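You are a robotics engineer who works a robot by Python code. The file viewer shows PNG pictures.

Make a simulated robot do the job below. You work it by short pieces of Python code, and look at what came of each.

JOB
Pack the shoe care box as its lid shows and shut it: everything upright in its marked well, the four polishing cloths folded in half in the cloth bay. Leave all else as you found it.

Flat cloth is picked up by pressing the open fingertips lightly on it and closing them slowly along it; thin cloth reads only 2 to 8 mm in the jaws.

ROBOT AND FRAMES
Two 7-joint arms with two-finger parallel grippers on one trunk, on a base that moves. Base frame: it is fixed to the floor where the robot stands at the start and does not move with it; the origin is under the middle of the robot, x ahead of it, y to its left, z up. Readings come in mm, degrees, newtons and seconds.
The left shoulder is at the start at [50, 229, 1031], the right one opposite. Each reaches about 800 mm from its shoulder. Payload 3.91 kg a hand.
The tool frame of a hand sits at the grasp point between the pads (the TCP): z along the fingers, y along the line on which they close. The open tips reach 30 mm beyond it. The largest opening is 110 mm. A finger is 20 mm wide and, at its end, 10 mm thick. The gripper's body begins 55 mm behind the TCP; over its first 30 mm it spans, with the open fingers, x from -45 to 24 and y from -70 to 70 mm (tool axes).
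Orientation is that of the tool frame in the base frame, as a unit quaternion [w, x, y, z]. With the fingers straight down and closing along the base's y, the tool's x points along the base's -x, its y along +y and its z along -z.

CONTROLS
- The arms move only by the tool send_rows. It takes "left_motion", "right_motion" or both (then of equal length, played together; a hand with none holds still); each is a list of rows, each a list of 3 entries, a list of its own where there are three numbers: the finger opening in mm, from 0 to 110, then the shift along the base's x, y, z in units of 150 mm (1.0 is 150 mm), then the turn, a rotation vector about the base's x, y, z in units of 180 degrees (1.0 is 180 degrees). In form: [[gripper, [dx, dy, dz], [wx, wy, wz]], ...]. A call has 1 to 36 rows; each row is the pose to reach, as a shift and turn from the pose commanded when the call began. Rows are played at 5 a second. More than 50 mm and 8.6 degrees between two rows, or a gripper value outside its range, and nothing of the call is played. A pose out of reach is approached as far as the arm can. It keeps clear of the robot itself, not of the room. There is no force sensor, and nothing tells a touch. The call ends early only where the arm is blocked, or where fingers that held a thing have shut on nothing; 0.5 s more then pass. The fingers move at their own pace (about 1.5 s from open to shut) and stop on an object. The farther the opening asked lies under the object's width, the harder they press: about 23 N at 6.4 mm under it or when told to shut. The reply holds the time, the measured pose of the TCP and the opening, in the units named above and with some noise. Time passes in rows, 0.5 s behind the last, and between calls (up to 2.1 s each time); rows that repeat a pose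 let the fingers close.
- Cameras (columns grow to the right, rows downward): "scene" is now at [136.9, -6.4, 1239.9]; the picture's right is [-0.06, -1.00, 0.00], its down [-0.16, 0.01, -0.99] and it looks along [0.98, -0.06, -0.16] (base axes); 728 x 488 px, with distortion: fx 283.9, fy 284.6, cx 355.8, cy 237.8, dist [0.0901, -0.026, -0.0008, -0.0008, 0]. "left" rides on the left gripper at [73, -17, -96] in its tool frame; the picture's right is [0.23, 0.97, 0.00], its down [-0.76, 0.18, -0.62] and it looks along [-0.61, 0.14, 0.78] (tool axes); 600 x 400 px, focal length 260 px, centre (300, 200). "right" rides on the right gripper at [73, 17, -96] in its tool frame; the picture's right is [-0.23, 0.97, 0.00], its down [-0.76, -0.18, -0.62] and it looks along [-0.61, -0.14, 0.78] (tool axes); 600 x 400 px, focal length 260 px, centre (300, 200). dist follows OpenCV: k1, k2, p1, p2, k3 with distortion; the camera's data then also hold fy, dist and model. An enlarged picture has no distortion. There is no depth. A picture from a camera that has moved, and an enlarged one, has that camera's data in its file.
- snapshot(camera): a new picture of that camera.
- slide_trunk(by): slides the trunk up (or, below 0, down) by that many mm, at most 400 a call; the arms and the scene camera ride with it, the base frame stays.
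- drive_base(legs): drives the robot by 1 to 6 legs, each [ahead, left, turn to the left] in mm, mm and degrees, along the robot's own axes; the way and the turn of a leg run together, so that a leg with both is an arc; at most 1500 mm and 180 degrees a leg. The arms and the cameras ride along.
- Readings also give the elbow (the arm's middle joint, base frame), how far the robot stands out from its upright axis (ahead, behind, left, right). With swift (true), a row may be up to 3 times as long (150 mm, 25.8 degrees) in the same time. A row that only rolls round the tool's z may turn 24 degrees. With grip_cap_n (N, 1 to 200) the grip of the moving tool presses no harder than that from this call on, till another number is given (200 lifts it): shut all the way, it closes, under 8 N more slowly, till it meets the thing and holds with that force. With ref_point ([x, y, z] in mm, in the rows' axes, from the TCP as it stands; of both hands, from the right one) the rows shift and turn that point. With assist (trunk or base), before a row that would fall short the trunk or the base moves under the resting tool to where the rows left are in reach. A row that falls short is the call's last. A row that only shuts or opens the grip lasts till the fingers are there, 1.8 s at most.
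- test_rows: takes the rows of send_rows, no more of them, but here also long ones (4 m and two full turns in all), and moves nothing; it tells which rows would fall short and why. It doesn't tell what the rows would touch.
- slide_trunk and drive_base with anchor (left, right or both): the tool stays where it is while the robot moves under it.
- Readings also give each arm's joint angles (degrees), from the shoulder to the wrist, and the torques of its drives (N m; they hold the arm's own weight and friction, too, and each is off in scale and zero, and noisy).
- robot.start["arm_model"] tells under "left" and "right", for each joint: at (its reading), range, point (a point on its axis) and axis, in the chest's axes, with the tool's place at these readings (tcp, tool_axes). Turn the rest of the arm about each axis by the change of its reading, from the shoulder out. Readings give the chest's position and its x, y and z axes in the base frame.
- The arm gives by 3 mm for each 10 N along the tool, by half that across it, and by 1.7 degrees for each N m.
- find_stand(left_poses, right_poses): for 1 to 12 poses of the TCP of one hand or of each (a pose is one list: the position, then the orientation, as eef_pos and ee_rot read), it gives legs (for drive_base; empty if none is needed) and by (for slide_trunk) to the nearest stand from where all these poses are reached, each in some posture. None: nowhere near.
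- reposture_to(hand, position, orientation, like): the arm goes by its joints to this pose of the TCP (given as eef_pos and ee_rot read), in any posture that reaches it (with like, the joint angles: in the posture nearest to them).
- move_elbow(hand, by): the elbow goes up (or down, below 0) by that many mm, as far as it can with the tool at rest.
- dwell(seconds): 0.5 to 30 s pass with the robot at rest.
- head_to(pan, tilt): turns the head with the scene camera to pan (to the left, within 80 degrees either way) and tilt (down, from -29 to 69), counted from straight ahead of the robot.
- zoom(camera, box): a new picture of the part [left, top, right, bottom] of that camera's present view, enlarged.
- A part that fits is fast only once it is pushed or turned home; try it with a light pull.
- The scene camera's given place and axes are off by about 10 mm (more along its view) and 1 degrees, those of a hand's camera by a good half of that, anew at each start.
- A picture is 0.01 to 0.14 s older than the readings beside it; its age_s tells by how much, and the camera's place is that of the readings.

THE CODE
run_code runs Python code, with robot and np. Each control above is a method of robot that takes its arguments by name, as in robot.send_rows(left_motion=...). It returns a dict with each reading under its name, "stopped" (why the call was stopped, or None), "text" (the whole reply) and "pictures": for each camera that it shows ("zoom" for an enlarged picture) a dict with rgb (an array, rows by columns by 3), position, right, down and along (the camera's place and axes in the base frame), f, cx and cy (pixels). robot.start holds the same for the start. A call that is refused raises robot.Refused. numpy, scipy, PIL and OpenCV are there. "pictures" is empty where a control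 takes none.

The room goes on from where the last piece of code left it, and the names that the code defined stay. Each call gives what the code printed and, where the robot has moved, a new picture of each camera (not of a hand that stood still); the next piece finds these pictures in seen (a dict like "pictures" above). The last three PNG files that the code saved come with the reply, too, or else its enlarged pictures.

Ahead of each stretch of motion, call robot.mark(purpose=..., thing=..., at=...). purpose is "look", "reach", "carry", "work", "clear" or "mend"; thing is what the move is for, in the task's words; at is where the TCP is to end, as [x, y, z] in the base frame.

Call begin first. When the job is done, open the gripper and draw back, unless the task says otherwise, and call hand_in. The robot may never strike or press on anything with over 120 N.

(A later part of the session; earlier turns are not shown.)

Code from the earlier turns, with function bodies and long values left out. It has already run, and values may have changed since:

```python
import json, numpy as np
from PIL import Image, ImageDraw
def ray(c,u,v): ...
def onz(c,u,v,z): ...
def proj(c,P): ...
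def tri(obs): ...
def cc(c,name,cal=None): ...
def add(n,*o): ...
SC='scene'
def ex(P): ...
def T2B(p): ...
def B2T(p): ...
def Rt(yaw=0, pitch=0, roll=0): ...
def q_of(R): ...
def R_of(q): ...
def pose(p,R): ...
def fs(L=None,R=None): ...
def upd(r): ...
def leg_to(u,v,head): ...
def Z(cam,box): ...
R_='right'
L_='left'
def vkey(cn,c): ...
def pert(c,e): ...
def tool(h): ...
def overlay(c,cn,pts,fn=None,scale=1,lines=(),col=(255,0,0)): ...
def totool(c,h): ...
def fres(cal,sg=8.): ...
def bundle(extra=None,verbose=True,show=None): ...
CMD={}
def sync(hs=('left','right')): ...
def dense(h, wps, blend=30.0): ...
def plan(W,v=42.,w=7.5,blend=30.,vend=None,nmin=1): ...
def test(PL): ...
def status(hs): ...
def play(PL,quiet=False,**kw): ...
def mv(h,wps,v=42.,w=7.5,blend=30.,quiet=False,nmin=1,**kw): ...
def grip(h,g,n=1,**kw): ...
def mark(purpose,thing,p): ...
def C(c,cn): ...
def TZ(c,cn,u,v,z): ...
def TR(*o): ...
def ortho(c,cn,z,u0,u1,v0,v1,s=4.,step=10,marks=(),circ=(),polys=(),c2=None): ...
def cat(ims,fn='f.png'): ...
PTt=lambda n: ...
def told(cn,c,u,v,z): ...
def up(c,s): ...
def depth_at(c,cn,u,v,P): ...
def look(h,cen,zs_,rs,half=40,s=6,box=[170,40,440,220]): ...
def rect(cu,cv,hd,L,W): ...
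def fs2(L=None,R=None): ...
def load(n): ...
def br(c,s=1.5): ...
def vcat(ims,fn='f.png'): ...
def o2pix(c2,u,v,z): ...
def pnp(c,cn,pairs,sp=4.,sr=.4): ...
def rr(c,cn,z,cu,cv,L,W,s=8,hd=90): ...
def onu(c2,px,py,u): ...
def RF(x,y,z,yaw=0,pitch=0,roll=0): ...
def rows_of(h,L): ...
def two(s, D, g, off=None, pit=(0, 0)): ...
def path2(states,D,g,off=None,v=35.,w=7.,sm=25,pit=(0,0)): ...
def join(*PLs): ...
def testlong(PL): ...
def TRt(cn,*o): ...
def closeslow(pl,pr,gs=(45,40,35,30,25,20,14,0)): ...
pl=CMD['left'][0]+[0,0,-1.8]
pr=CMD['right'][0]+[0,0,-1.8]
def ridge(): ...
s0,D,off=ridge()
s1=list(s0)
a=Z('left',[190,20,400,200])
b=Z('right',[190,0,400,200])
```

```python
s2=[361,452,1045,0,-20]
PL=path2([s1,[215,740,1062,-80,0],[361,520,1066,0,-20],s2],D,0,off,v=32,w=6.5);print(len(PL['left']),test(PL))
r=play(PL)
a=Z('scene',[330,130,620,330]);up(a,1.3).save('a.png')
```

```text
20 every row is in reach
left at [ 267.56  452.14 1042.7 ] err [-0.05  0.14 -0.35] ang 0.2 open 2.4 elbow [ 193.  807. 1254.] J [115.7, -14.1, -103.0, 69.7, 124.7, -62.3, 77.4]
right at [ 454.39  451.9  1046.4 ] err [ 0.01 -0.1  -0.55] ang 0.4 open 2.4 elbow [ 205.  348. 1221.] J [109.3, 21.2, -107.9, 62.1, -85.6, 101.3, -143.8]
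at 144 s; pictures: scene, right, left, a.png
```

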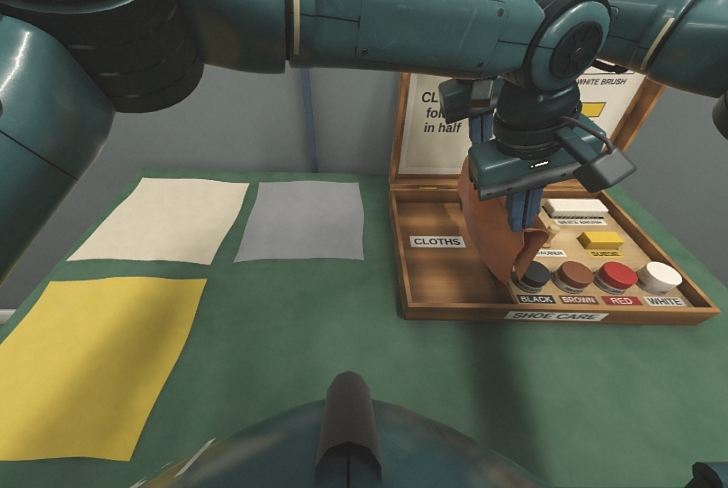

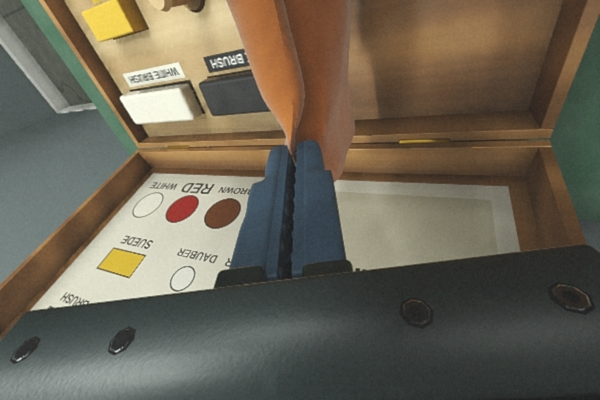

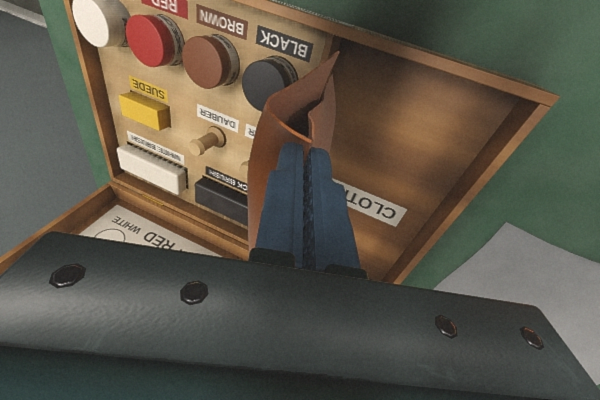

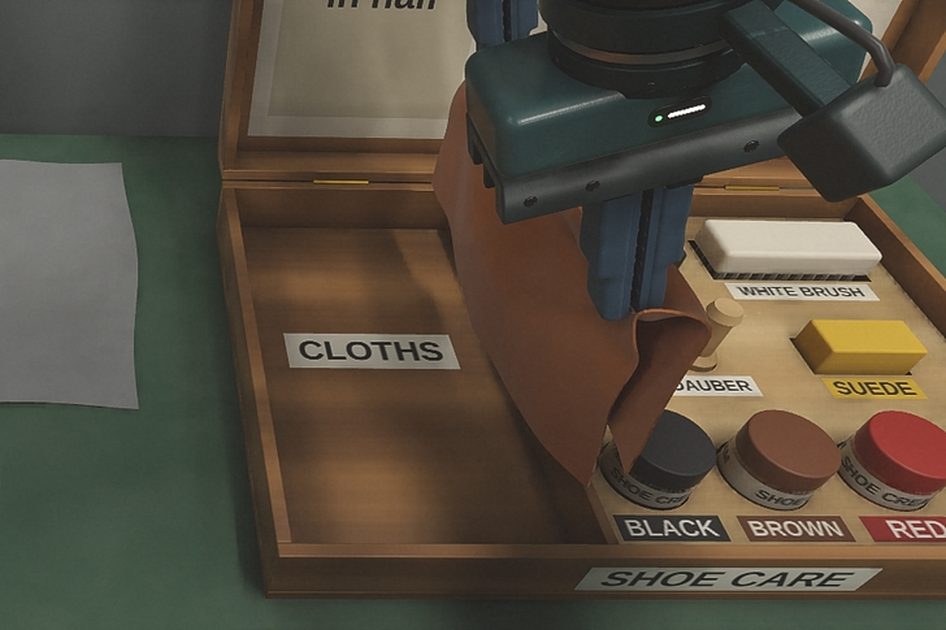

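```python
S32=dict(seen);zl_=Z('left',[250,20,400,120]);up(zl_,1.5).save('a.png')
print(TR((SC,a,586/1.3,487/1.3),(L_,S32['left'],334,78)),TR((SC,a,627/1.3,475/1.3),(L_,S32['left'],340,51)))
print('swap',TR((SC,a,586/1.3,487/1.3),(L_,S32['left'],340,51)),TR((SC,a,627/1.3,475/1.3),(L_,S32['left'],334,78)))
print('tip',TR((SC,a,632/1.3,316/1.3),(L_,S32['left'],306,146)),'ridge end',TR((SC,a,640/1.3,314/1.3),(L_,S32['left'],309,141)))
print('bay corners told by left',told(L_,S32['left'],559,96,893),'right: back left',told(R_,S32['right'],553,130,893))
print('scene',TZ(a,SC,289/1.3,543/1.3,893),TZ(a,SC,232/1.3,188/1.3,893),TZ(a,SC,265/1.3,559/1.3,893))
```

```text
(array([245.22, 422.96, 907.14]), [1.4, 1.4]) (array([220.84, 431.03, 952.71]), [0.5, 0.5])
swap (array([227.87, 430.48, 926.79]), [5.4, 5.4]) (array([234.34, 425.79, 939.96]), [6.7, 6.7])
tip (array([ 258.11,  441.29, 1016.2 ]), [0.9, 0.9]) ridge end (array([ 251.44,  443.92, 1024.04]), [1.1, 1.1])
bay corners told by left [212.6  577.57 893.  ] right: back left [506.84 585.07 893.  ]
scene [219.49 574.4  893.  ] [501.87 575.19 893.  ] [210.6  587.44 893.  ]
at 144 s; pictures: a.png
```

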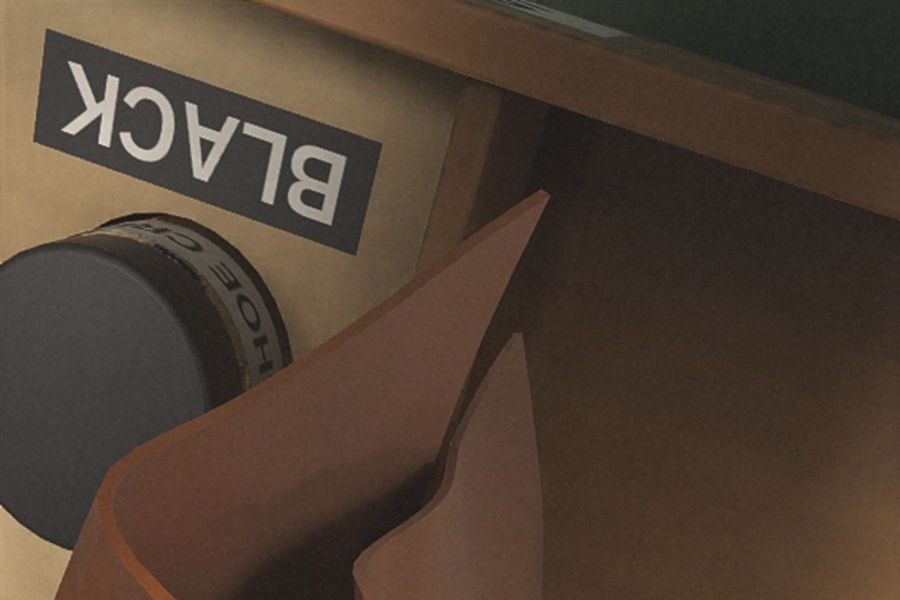

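```python
def tipst(u,v,z,roll,psi=0): 
    a=np.radians(-roll);return [u,v+30*np.sin(a),z+30*np.cos(a),psi,roll]
UC=366
sts=[s2,tipst(UC,443,974,-20,0.5),tipst(UC,470,955,-24,1),tipst(UC,510,925,-30,1),tipst(UC,543,892,-35,1)]
PL=path2(sts,D,0,off,v=16,w=5,sm=20);print(len(PL['left']),test(PL))
mark('work','lay the orange cloth folded into the bay',PL['right'][-1][0])
r=play(PL)
a=Z('scene',[360,150,560,330]);up(a,1.3).save('a.png')
```

```text
14 every row is in reach
left at [271.98 558.38 914.4 ] err [-0.65 -0.2  -0.22] ang 0.1 open 2.1 elbow [ 225.  933. 1203.] J [105.8, 9.2, -118.0, 100.4, 107.7, -28.2, 81.5]
right at [458.81 561.75 918.5 ] err [-0.56 -0.09 -0.02] ang 0.2 open 2.4 elbow [ 232.  483. 1141.] J [94.0, -4.0, -115.5, 43.2, -93.3, 99.8, -136.7]
at 148 s; pictures: scene, right, left, a.png
```

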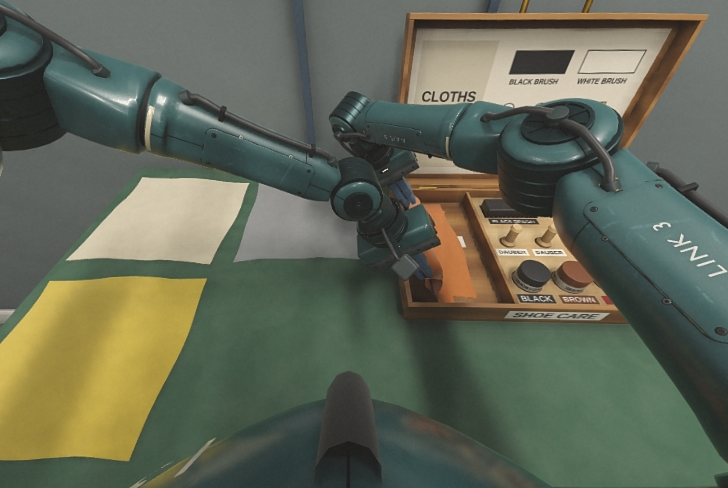

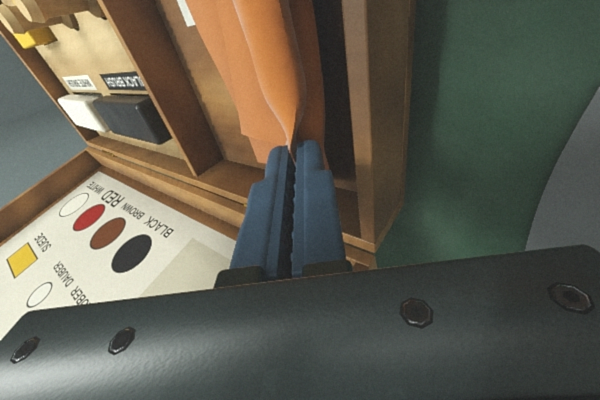

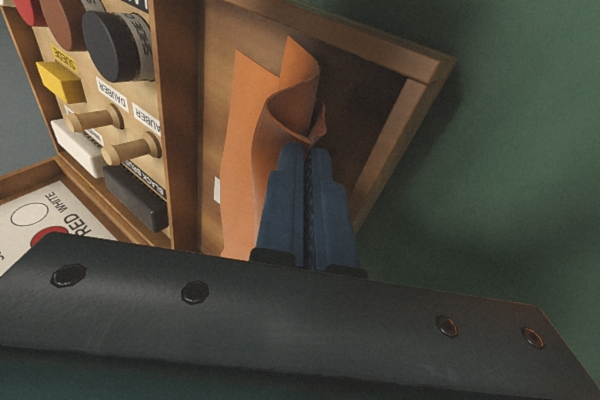

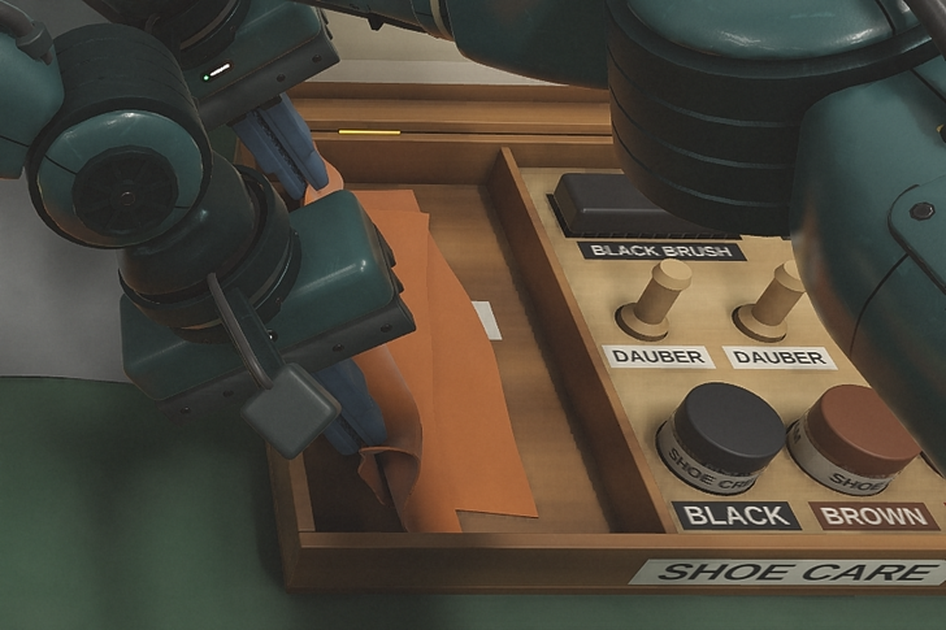

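```python
S33=dict(seen)
cat([ortho(a,SC,859,200,520,390,590,2.5,step=20),ortho(S33['left'],L_,859,200,520,390,590,2.5,step=20),ortho(S33['right'],R_,862,200,520,390,590,2.5,step=20)],'c.png')
b=Z('left',[180,10,400,200]);up(b,1.5).save('b.png')
```

```text
at 148 s; pictures: c.png, b.png
```

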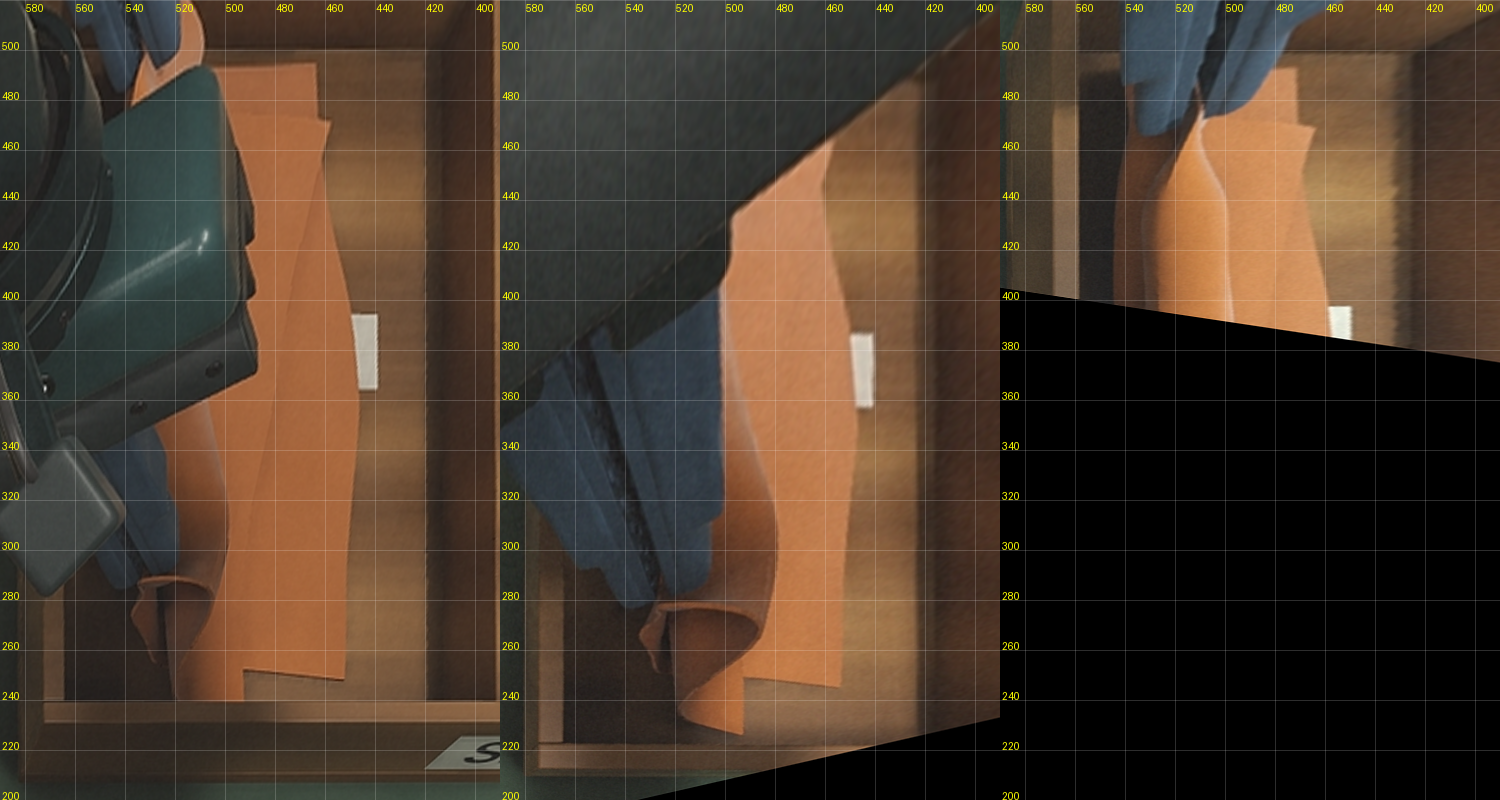

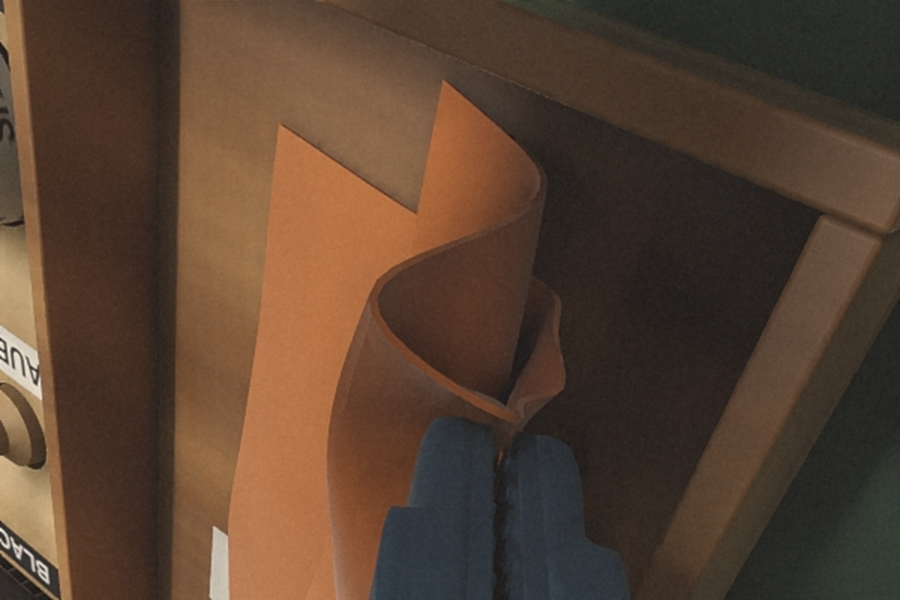

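```python
a2=Z('scene',[410,262,470,312]);up(a2,1.5).save('a.png')
print(B2T(cc(b,L_)['position']),B2T(cc(a2,SC)['position']))
# epipolar lines of left-picture edge points in the scene zoom
im=up(a2,1.5);d=ImageDraw.Draw(im);c2=cc(a2,SC)
for i,(x,y) in enumerate([(515,420),(440,378),(375,300),(450,245),(540,190),(565,385),(555,295)]):
    o,dd=ray(cc(b,L_),x/1.5,y/1.5)
    pts=[]
    for t in range(100,200,10):
        P=o+dd*t;q=proj(c2,P)*1.5;pts.append(tuple(q));d.text(tuple(q),'%d:%d'%(i,t),fill=(0,255,255))
    d.line(pts,fill=(255,255,0))
im.save('b.png')
```

```text
[203.07 594.65 998.14] [ -10.25  673.45 1289.76]
at 148 s; pictures: a.png, b.png
```

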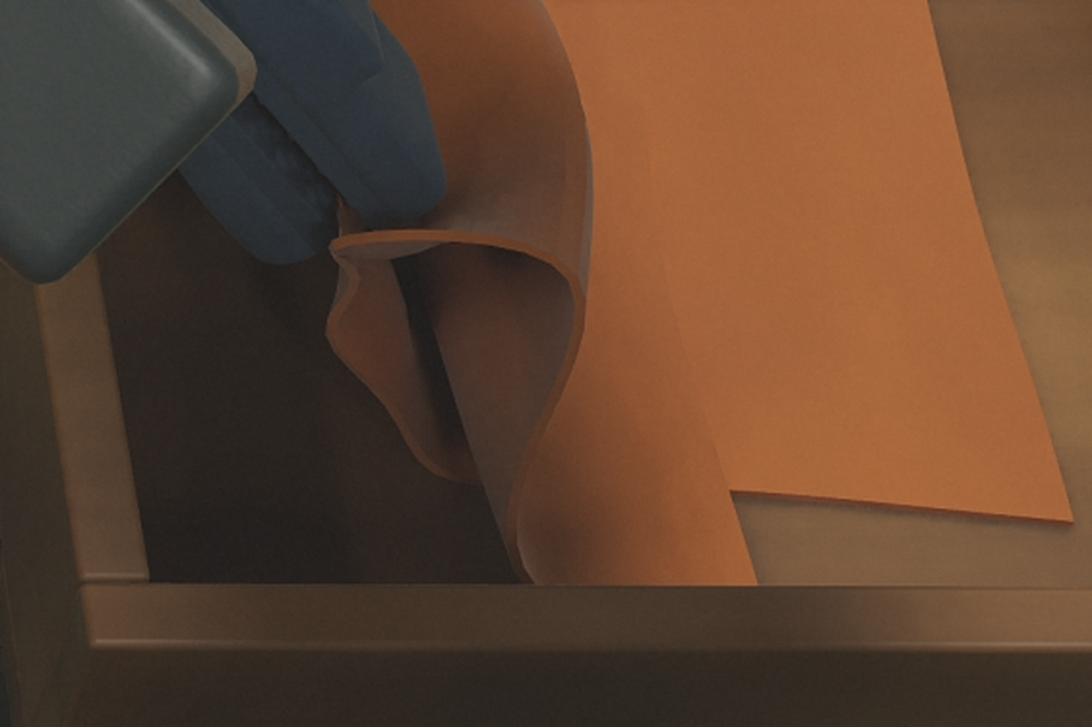

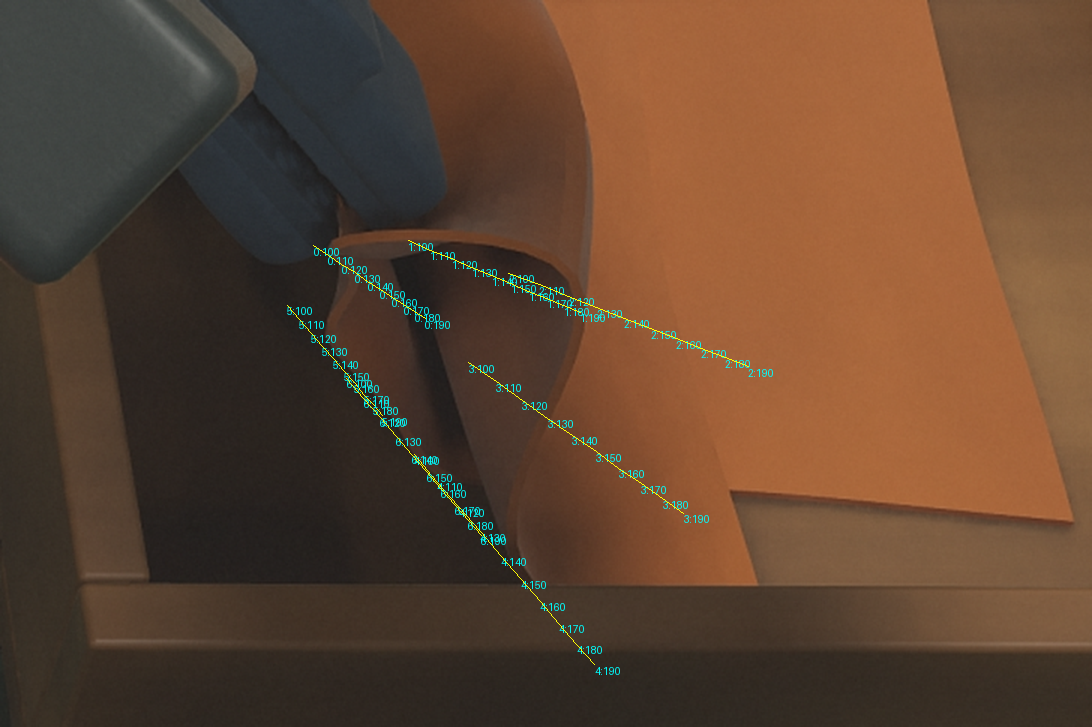

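```python
cur=tipst(UC,543,892,-35,1);nx=tipst(UC+3,521,886,-35,1)
r=play(path2([cur,nx],D,0,off,v=10,w=5,sm=0))
def bay(z=859,cams=('scene','left','right')):
    a=Z('scene',[380,170,540,320]);ims=[ortho(a,SC,z,200,520,390,590,2.5,step=20)]
    for h in cams[1:]:
        c=robot.snapshot(camera=h)['pictures'][h];ims.append(ortho(c,h,z,200,520,390,590,2.5,step=20))
    cat(ims,'c.png');up(a,1.3).save('a.png');return a
a=bay()
```

```text
left at [275.44 536.87 908.  ] err [-0.19  0.29 -0.62] ang 0.2 open 2.1 elbow [ 228.  913. 1194.] J [103.9, 5.4, -117.2, 96.1, 107.7, -28.8, 81.7]
right at [462.64 539.61 912.  ] err [ 0.27 -0.23 -0.52] ang 0.3 open 2.4 elbow [ 234.  465. 1141.] J [94.0, -0.8, -116.1, 45.7, -93.9, 98.4, -137.0]
at 149 s; pictures: scene, right, left, c.png, a.png
```

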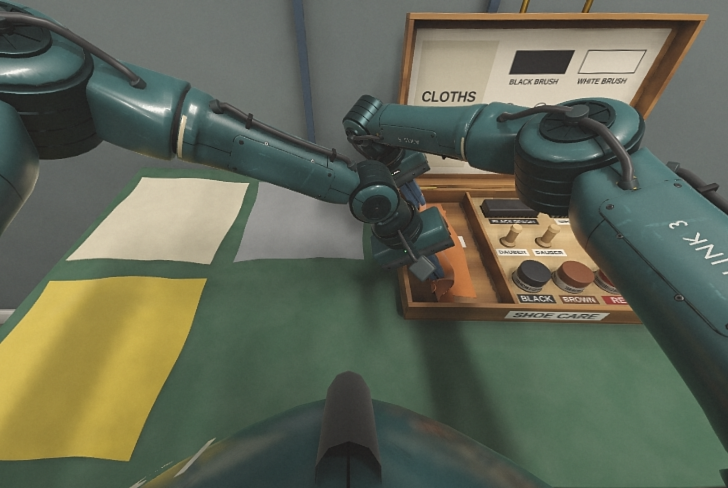

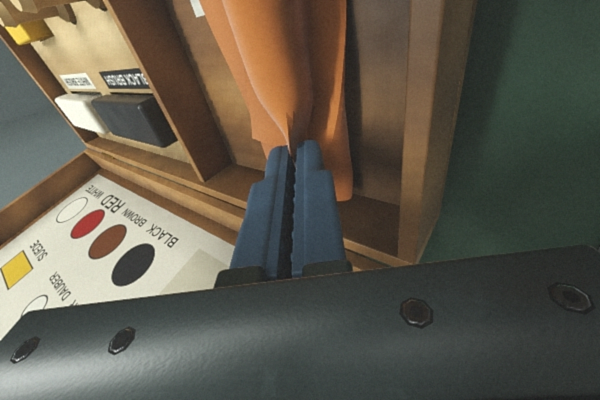

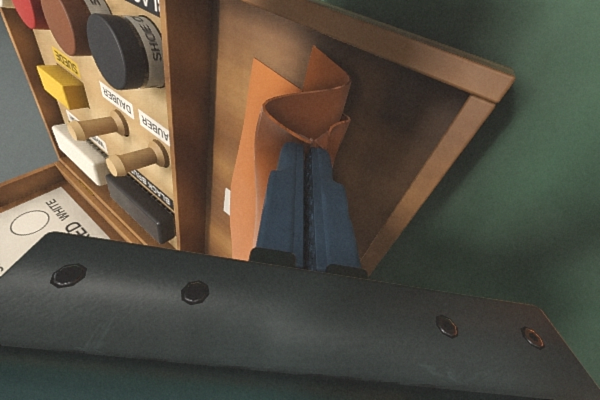

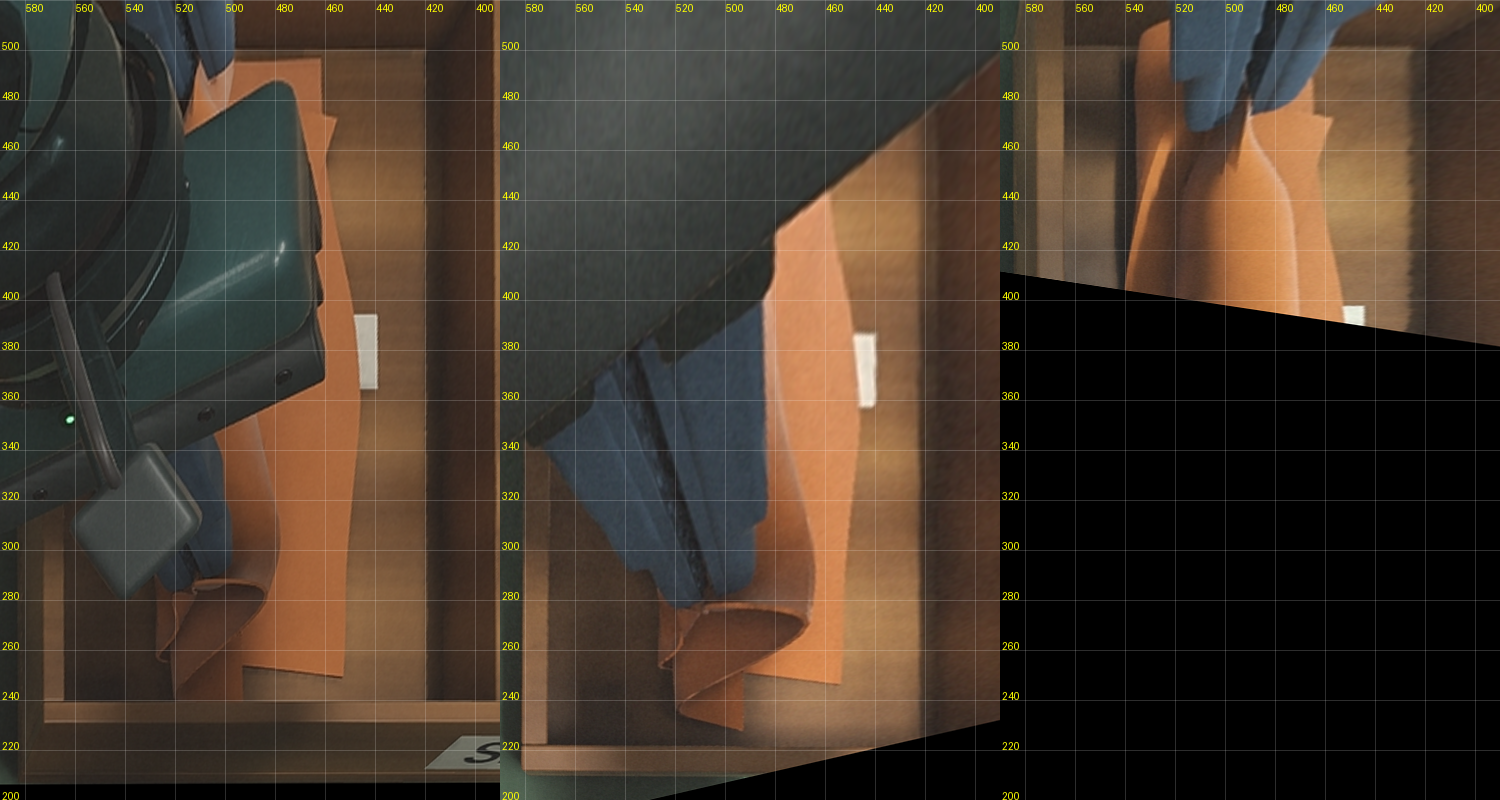

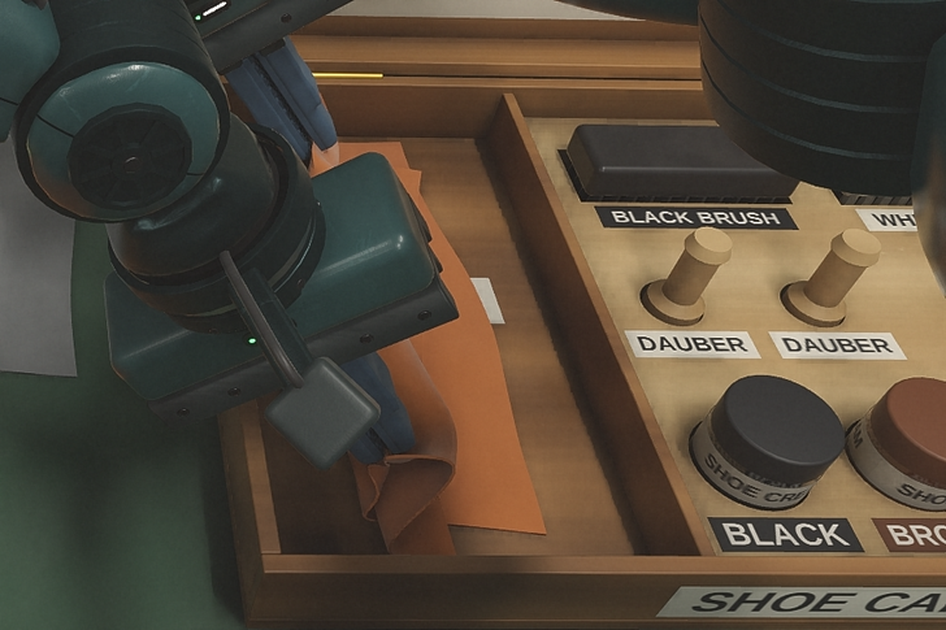

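```python
def path2D(states,Ds,g,off,**kw):
    PL=path2(states,Ds[0],g,off,**kw);n=len(PL['left'])
    for i in range(n):
        e=(Ds[1]-Ds[0])*min(1,(i+1)/n*1.3)/2;d=PL['right'][i][0]-PL['left'][i][0];d[2]=0;d/=np.linalg.norm(d)
        PL['left'][i]=(PL['left'][i][0]-e*d,)+PL['left'][i][1:];PL['right'][i]=(PL['right'][i][0]+e*d,)+PL['right'][i][1:]
    return PL
hang=tipst(364,478,1005,0,1)
PL=path2D([nx,tipst(366,495,940,-18,1),hang],(D,D+4),0,off,v=22,w=6);print(test(PL))
mark('mend','orange cloth',PL['right'][-1][0])
r=play(PL);D+=4
a=Z('scene',[380,130,600,320]);up(a,1.3).save('a.png')
```

```text
every row is in reach
left at [ 268.31  475.77 1032.6 ] err [-0.32 -0.56 -0.45] ang 0.2 open 2.1 elbow [ 193.  767. 1208.] J [106.6, -21.9, -91.8, 57.1, 107.3, -91.6, 80.2]
right at [ 459.07  479.53 1036.3 ] err [-0.3  -0.13 -0.65] ang 0.5 open 2.4 elbow [ 202.  326. 1200.] J [104.9, 25.8, -99.0, 61.4, -77.4, 94.4, -146.5]
at 153 s; pictures: scene, right, left, a.png
```

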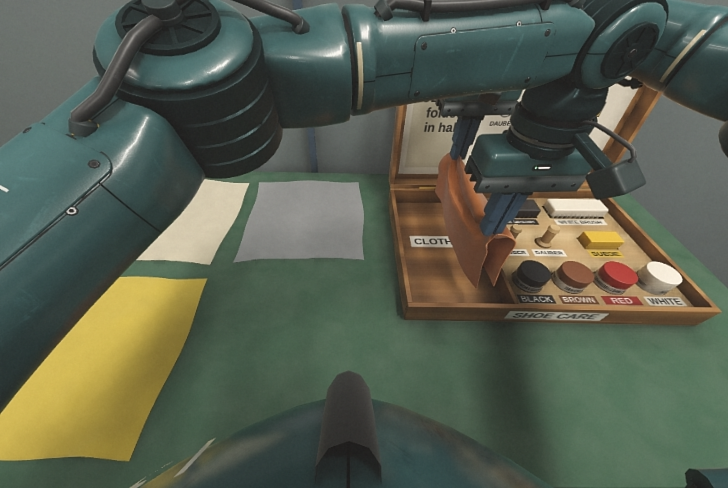

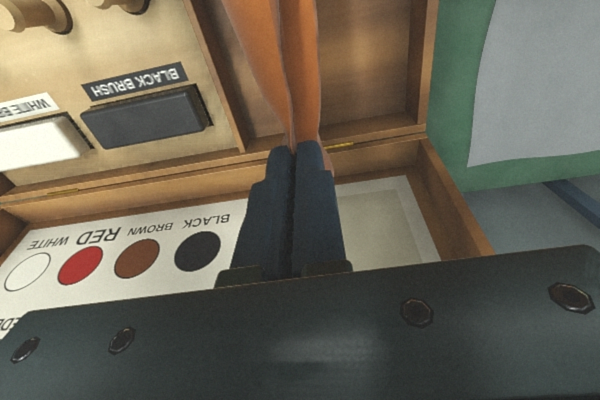

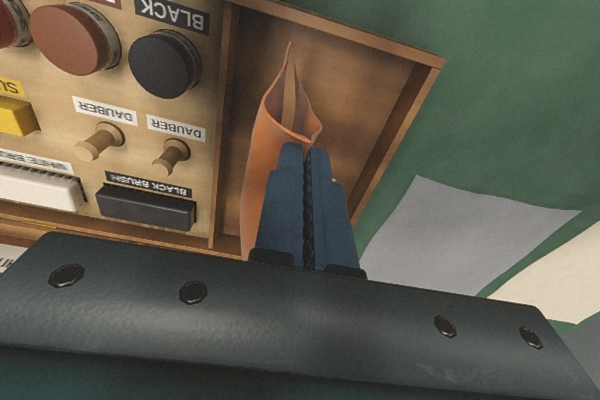

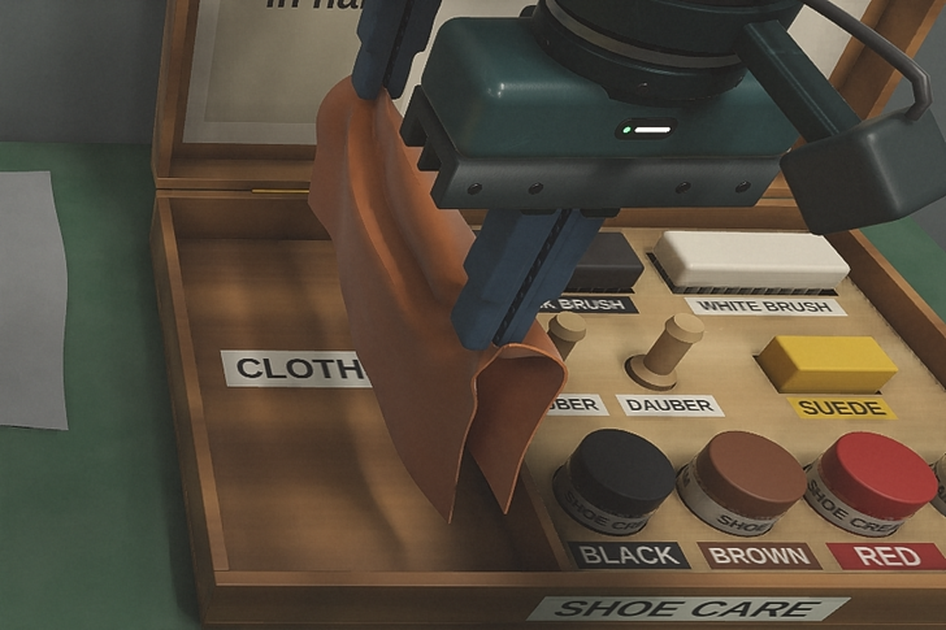

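```python
S34=dict(seen)
a=Z('scene',[420,140,540,300]);b=Z('left',[220,20,380,200]);c=Z('right',[200,0,380,190])
br(a,1.8).save('a.png');br(b,1.6).save('b.png');br(c,1.6).save('c.png')
print(TR((SC,S34['scene'],477,289),(L_,S34['left'],295,62)),TR((SC,S34['scene'],494,286),(L_,S34['left'],291,41)))
```

```text
(array([244.78, 463.35, 892.35]), [0.8, 0.8]) (array([226.1 , 457.15, 930.71]), [0.5, 0.5])
at 154 s; pictures: a.png, b.png, c.png
```

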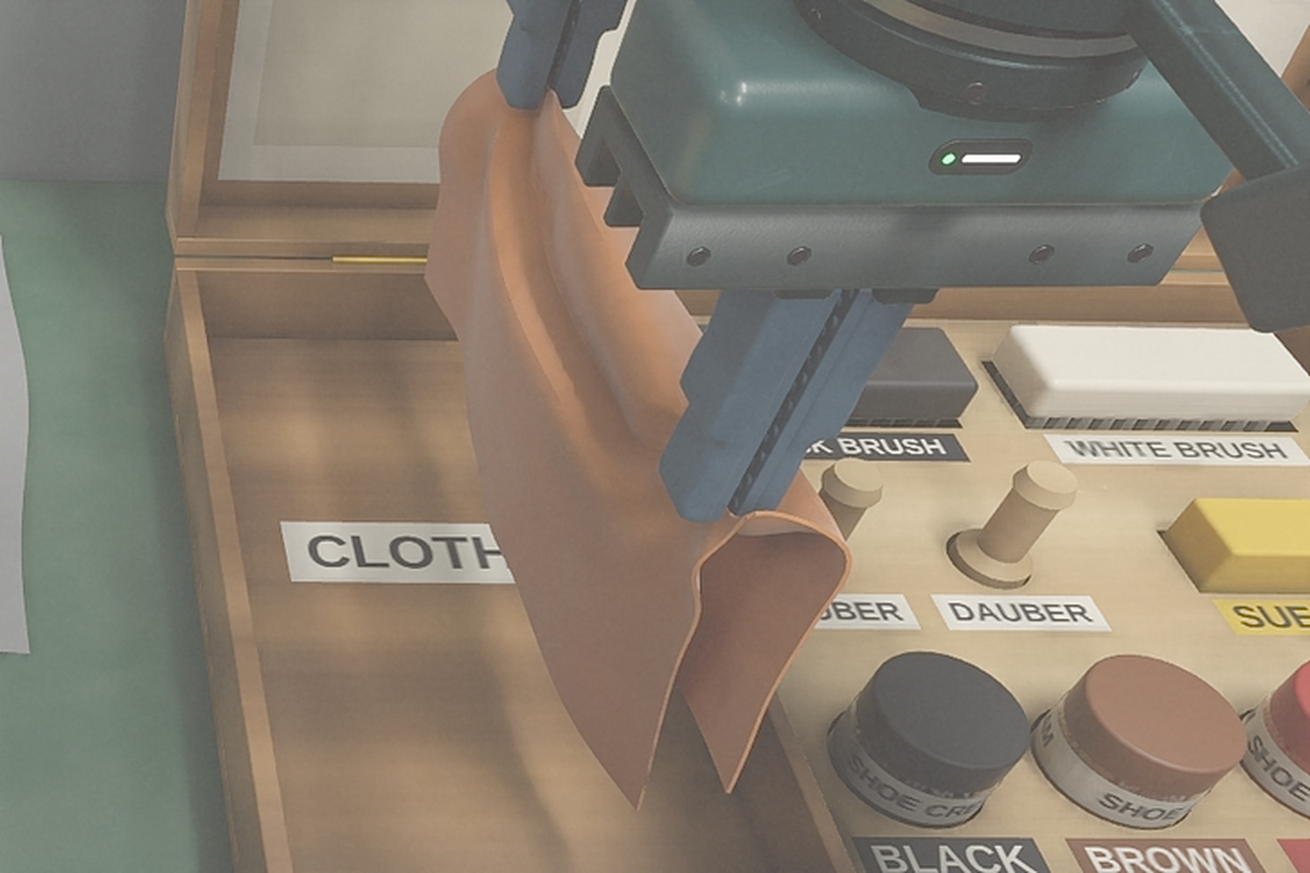

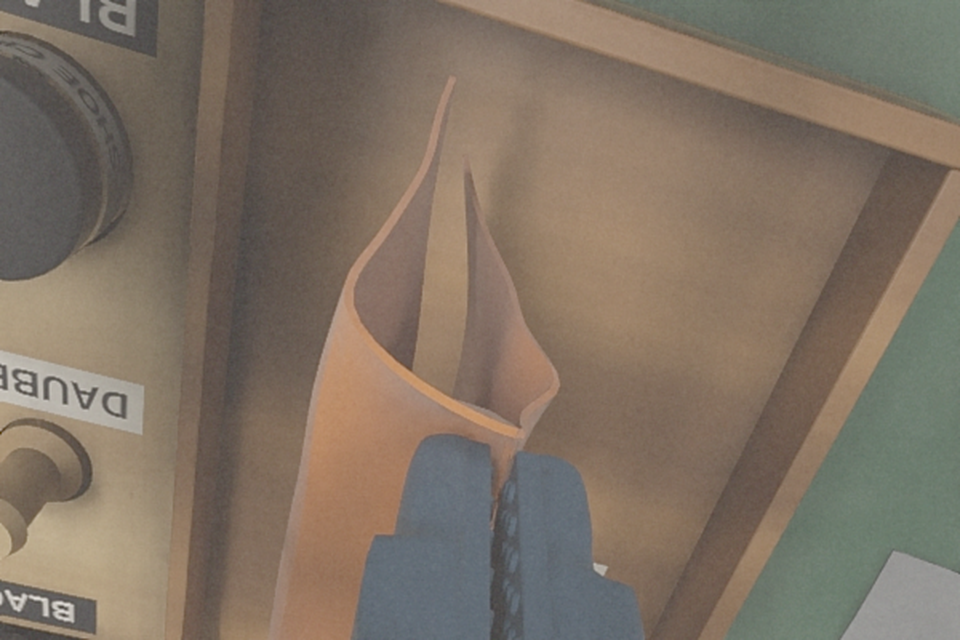

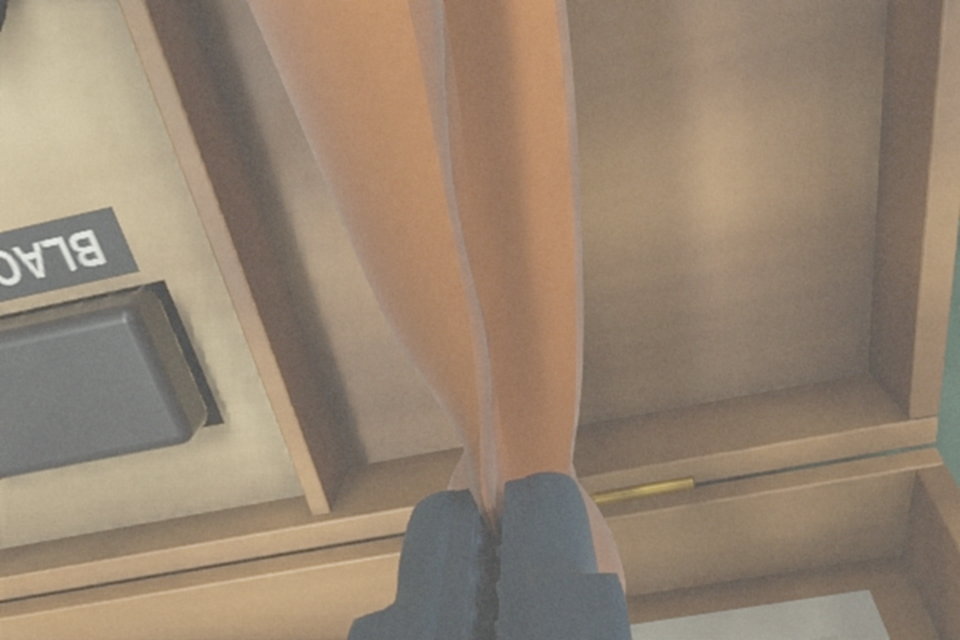

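```python
def spread(dl,dr=0,n=3):
    d=CMD['right'][0]-CMD['left'][0];d[2]=0;d/=np.linalg.norm(d)
    return play({'left':[(CMD['left'][0]-d*dl*(i+1)/n,CMD['left'][1],0) for i in range(n)],'right':[(CMD['right'][0]+d*dr*(i+1)/n,CMD['right'][1],0) for i in range(n)]})
r=spread(10)
a=Z('scene',[420,140,540,310]);br(a,1.8).save('a.png')
```

```text
left at [ 260.57  476.57 1032.4 ] err [ 1.94  0.41 -0.65] ang 0.4 open 2.1 elbow [ 195.  771. 1210.] J [106.8, -21.2, -91.5, 59.9, 107.0, -91.1, 82.4]
right at [ 457.81  479.62 1036.5 ] err [-1.57 -0.04 -0.45] ang 0.4 open 2.4 elbow [ 202.  325. 1199.] J [104.8, 26.0, -98.8, 61.5, -77.0, 94.5, -146.6]
at 155 s; pictures: scene, left, a.png
```

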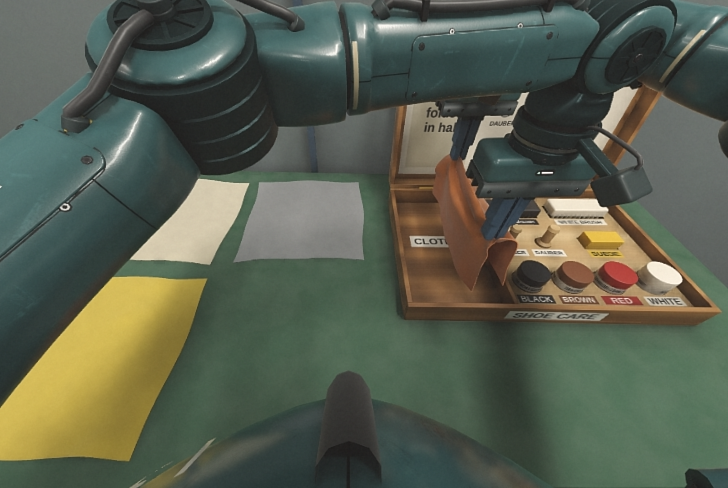

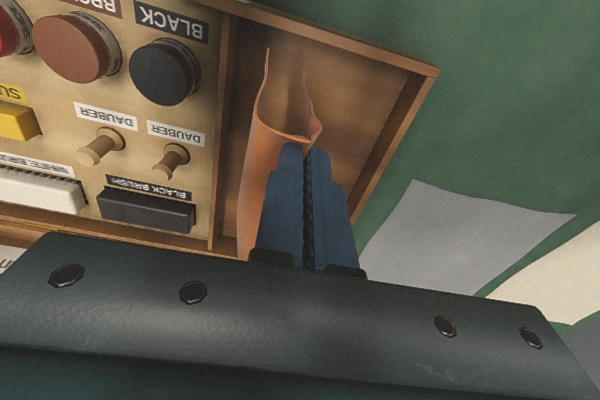

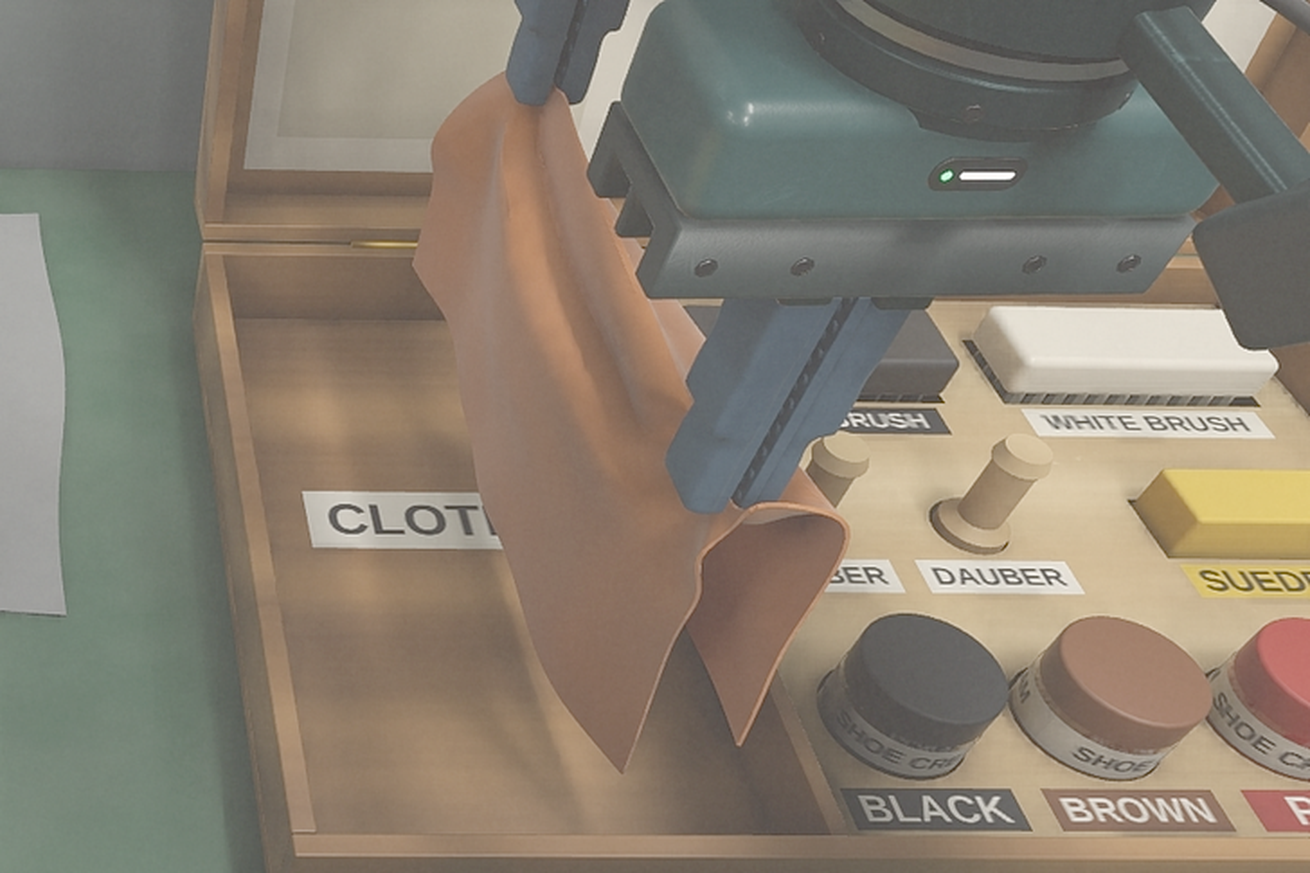

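```python
cur=[(CMD['left'][0][0]+CMD['right'][0][0])/2,478,1035,1,0];Dn=np.linalg.norm((CMD['right'][0]-CMD['left'][0])[:2])
UC=364
sts=[cur,tipst(UC,442,1003,-20,-.5),tipst(UC,439,968,-20,-.5),tipst(UC,490,918,-18,-.5),tipst(UC,537,872,-10,-.5)]
PL=path2D(sts,(Dn,195),0,off,v=18,w=5,sm=16);print(len(PL['left']),test(PL))
mark('work','lay the orange cloth folded into the bay',PL['right'][-1][0])
r=play(PL);D=195
a=bay()
```

```text
16 every row is in reach
left at [267.08 543.29 899.5 ] err [ 0.58  0.23 -0.09] ang 0.4 open 2.1 elbow [ 234.  870. 1144.] J [94.4, -2.1, -101.6, 85.8, 96.2, -68.4, 86.6]
right at [460.45 541.31 902.6 ] err [-1.05 -0.04 -0.89] ang 0.3 open 2.4 elbow [ 229.  390. 1142.] J [94.4, 13.5, -106.6, 57.9, -85.4, 86.0, -136.3]
at 160 s; pictures: scene, right, left, c.png, a.png
```

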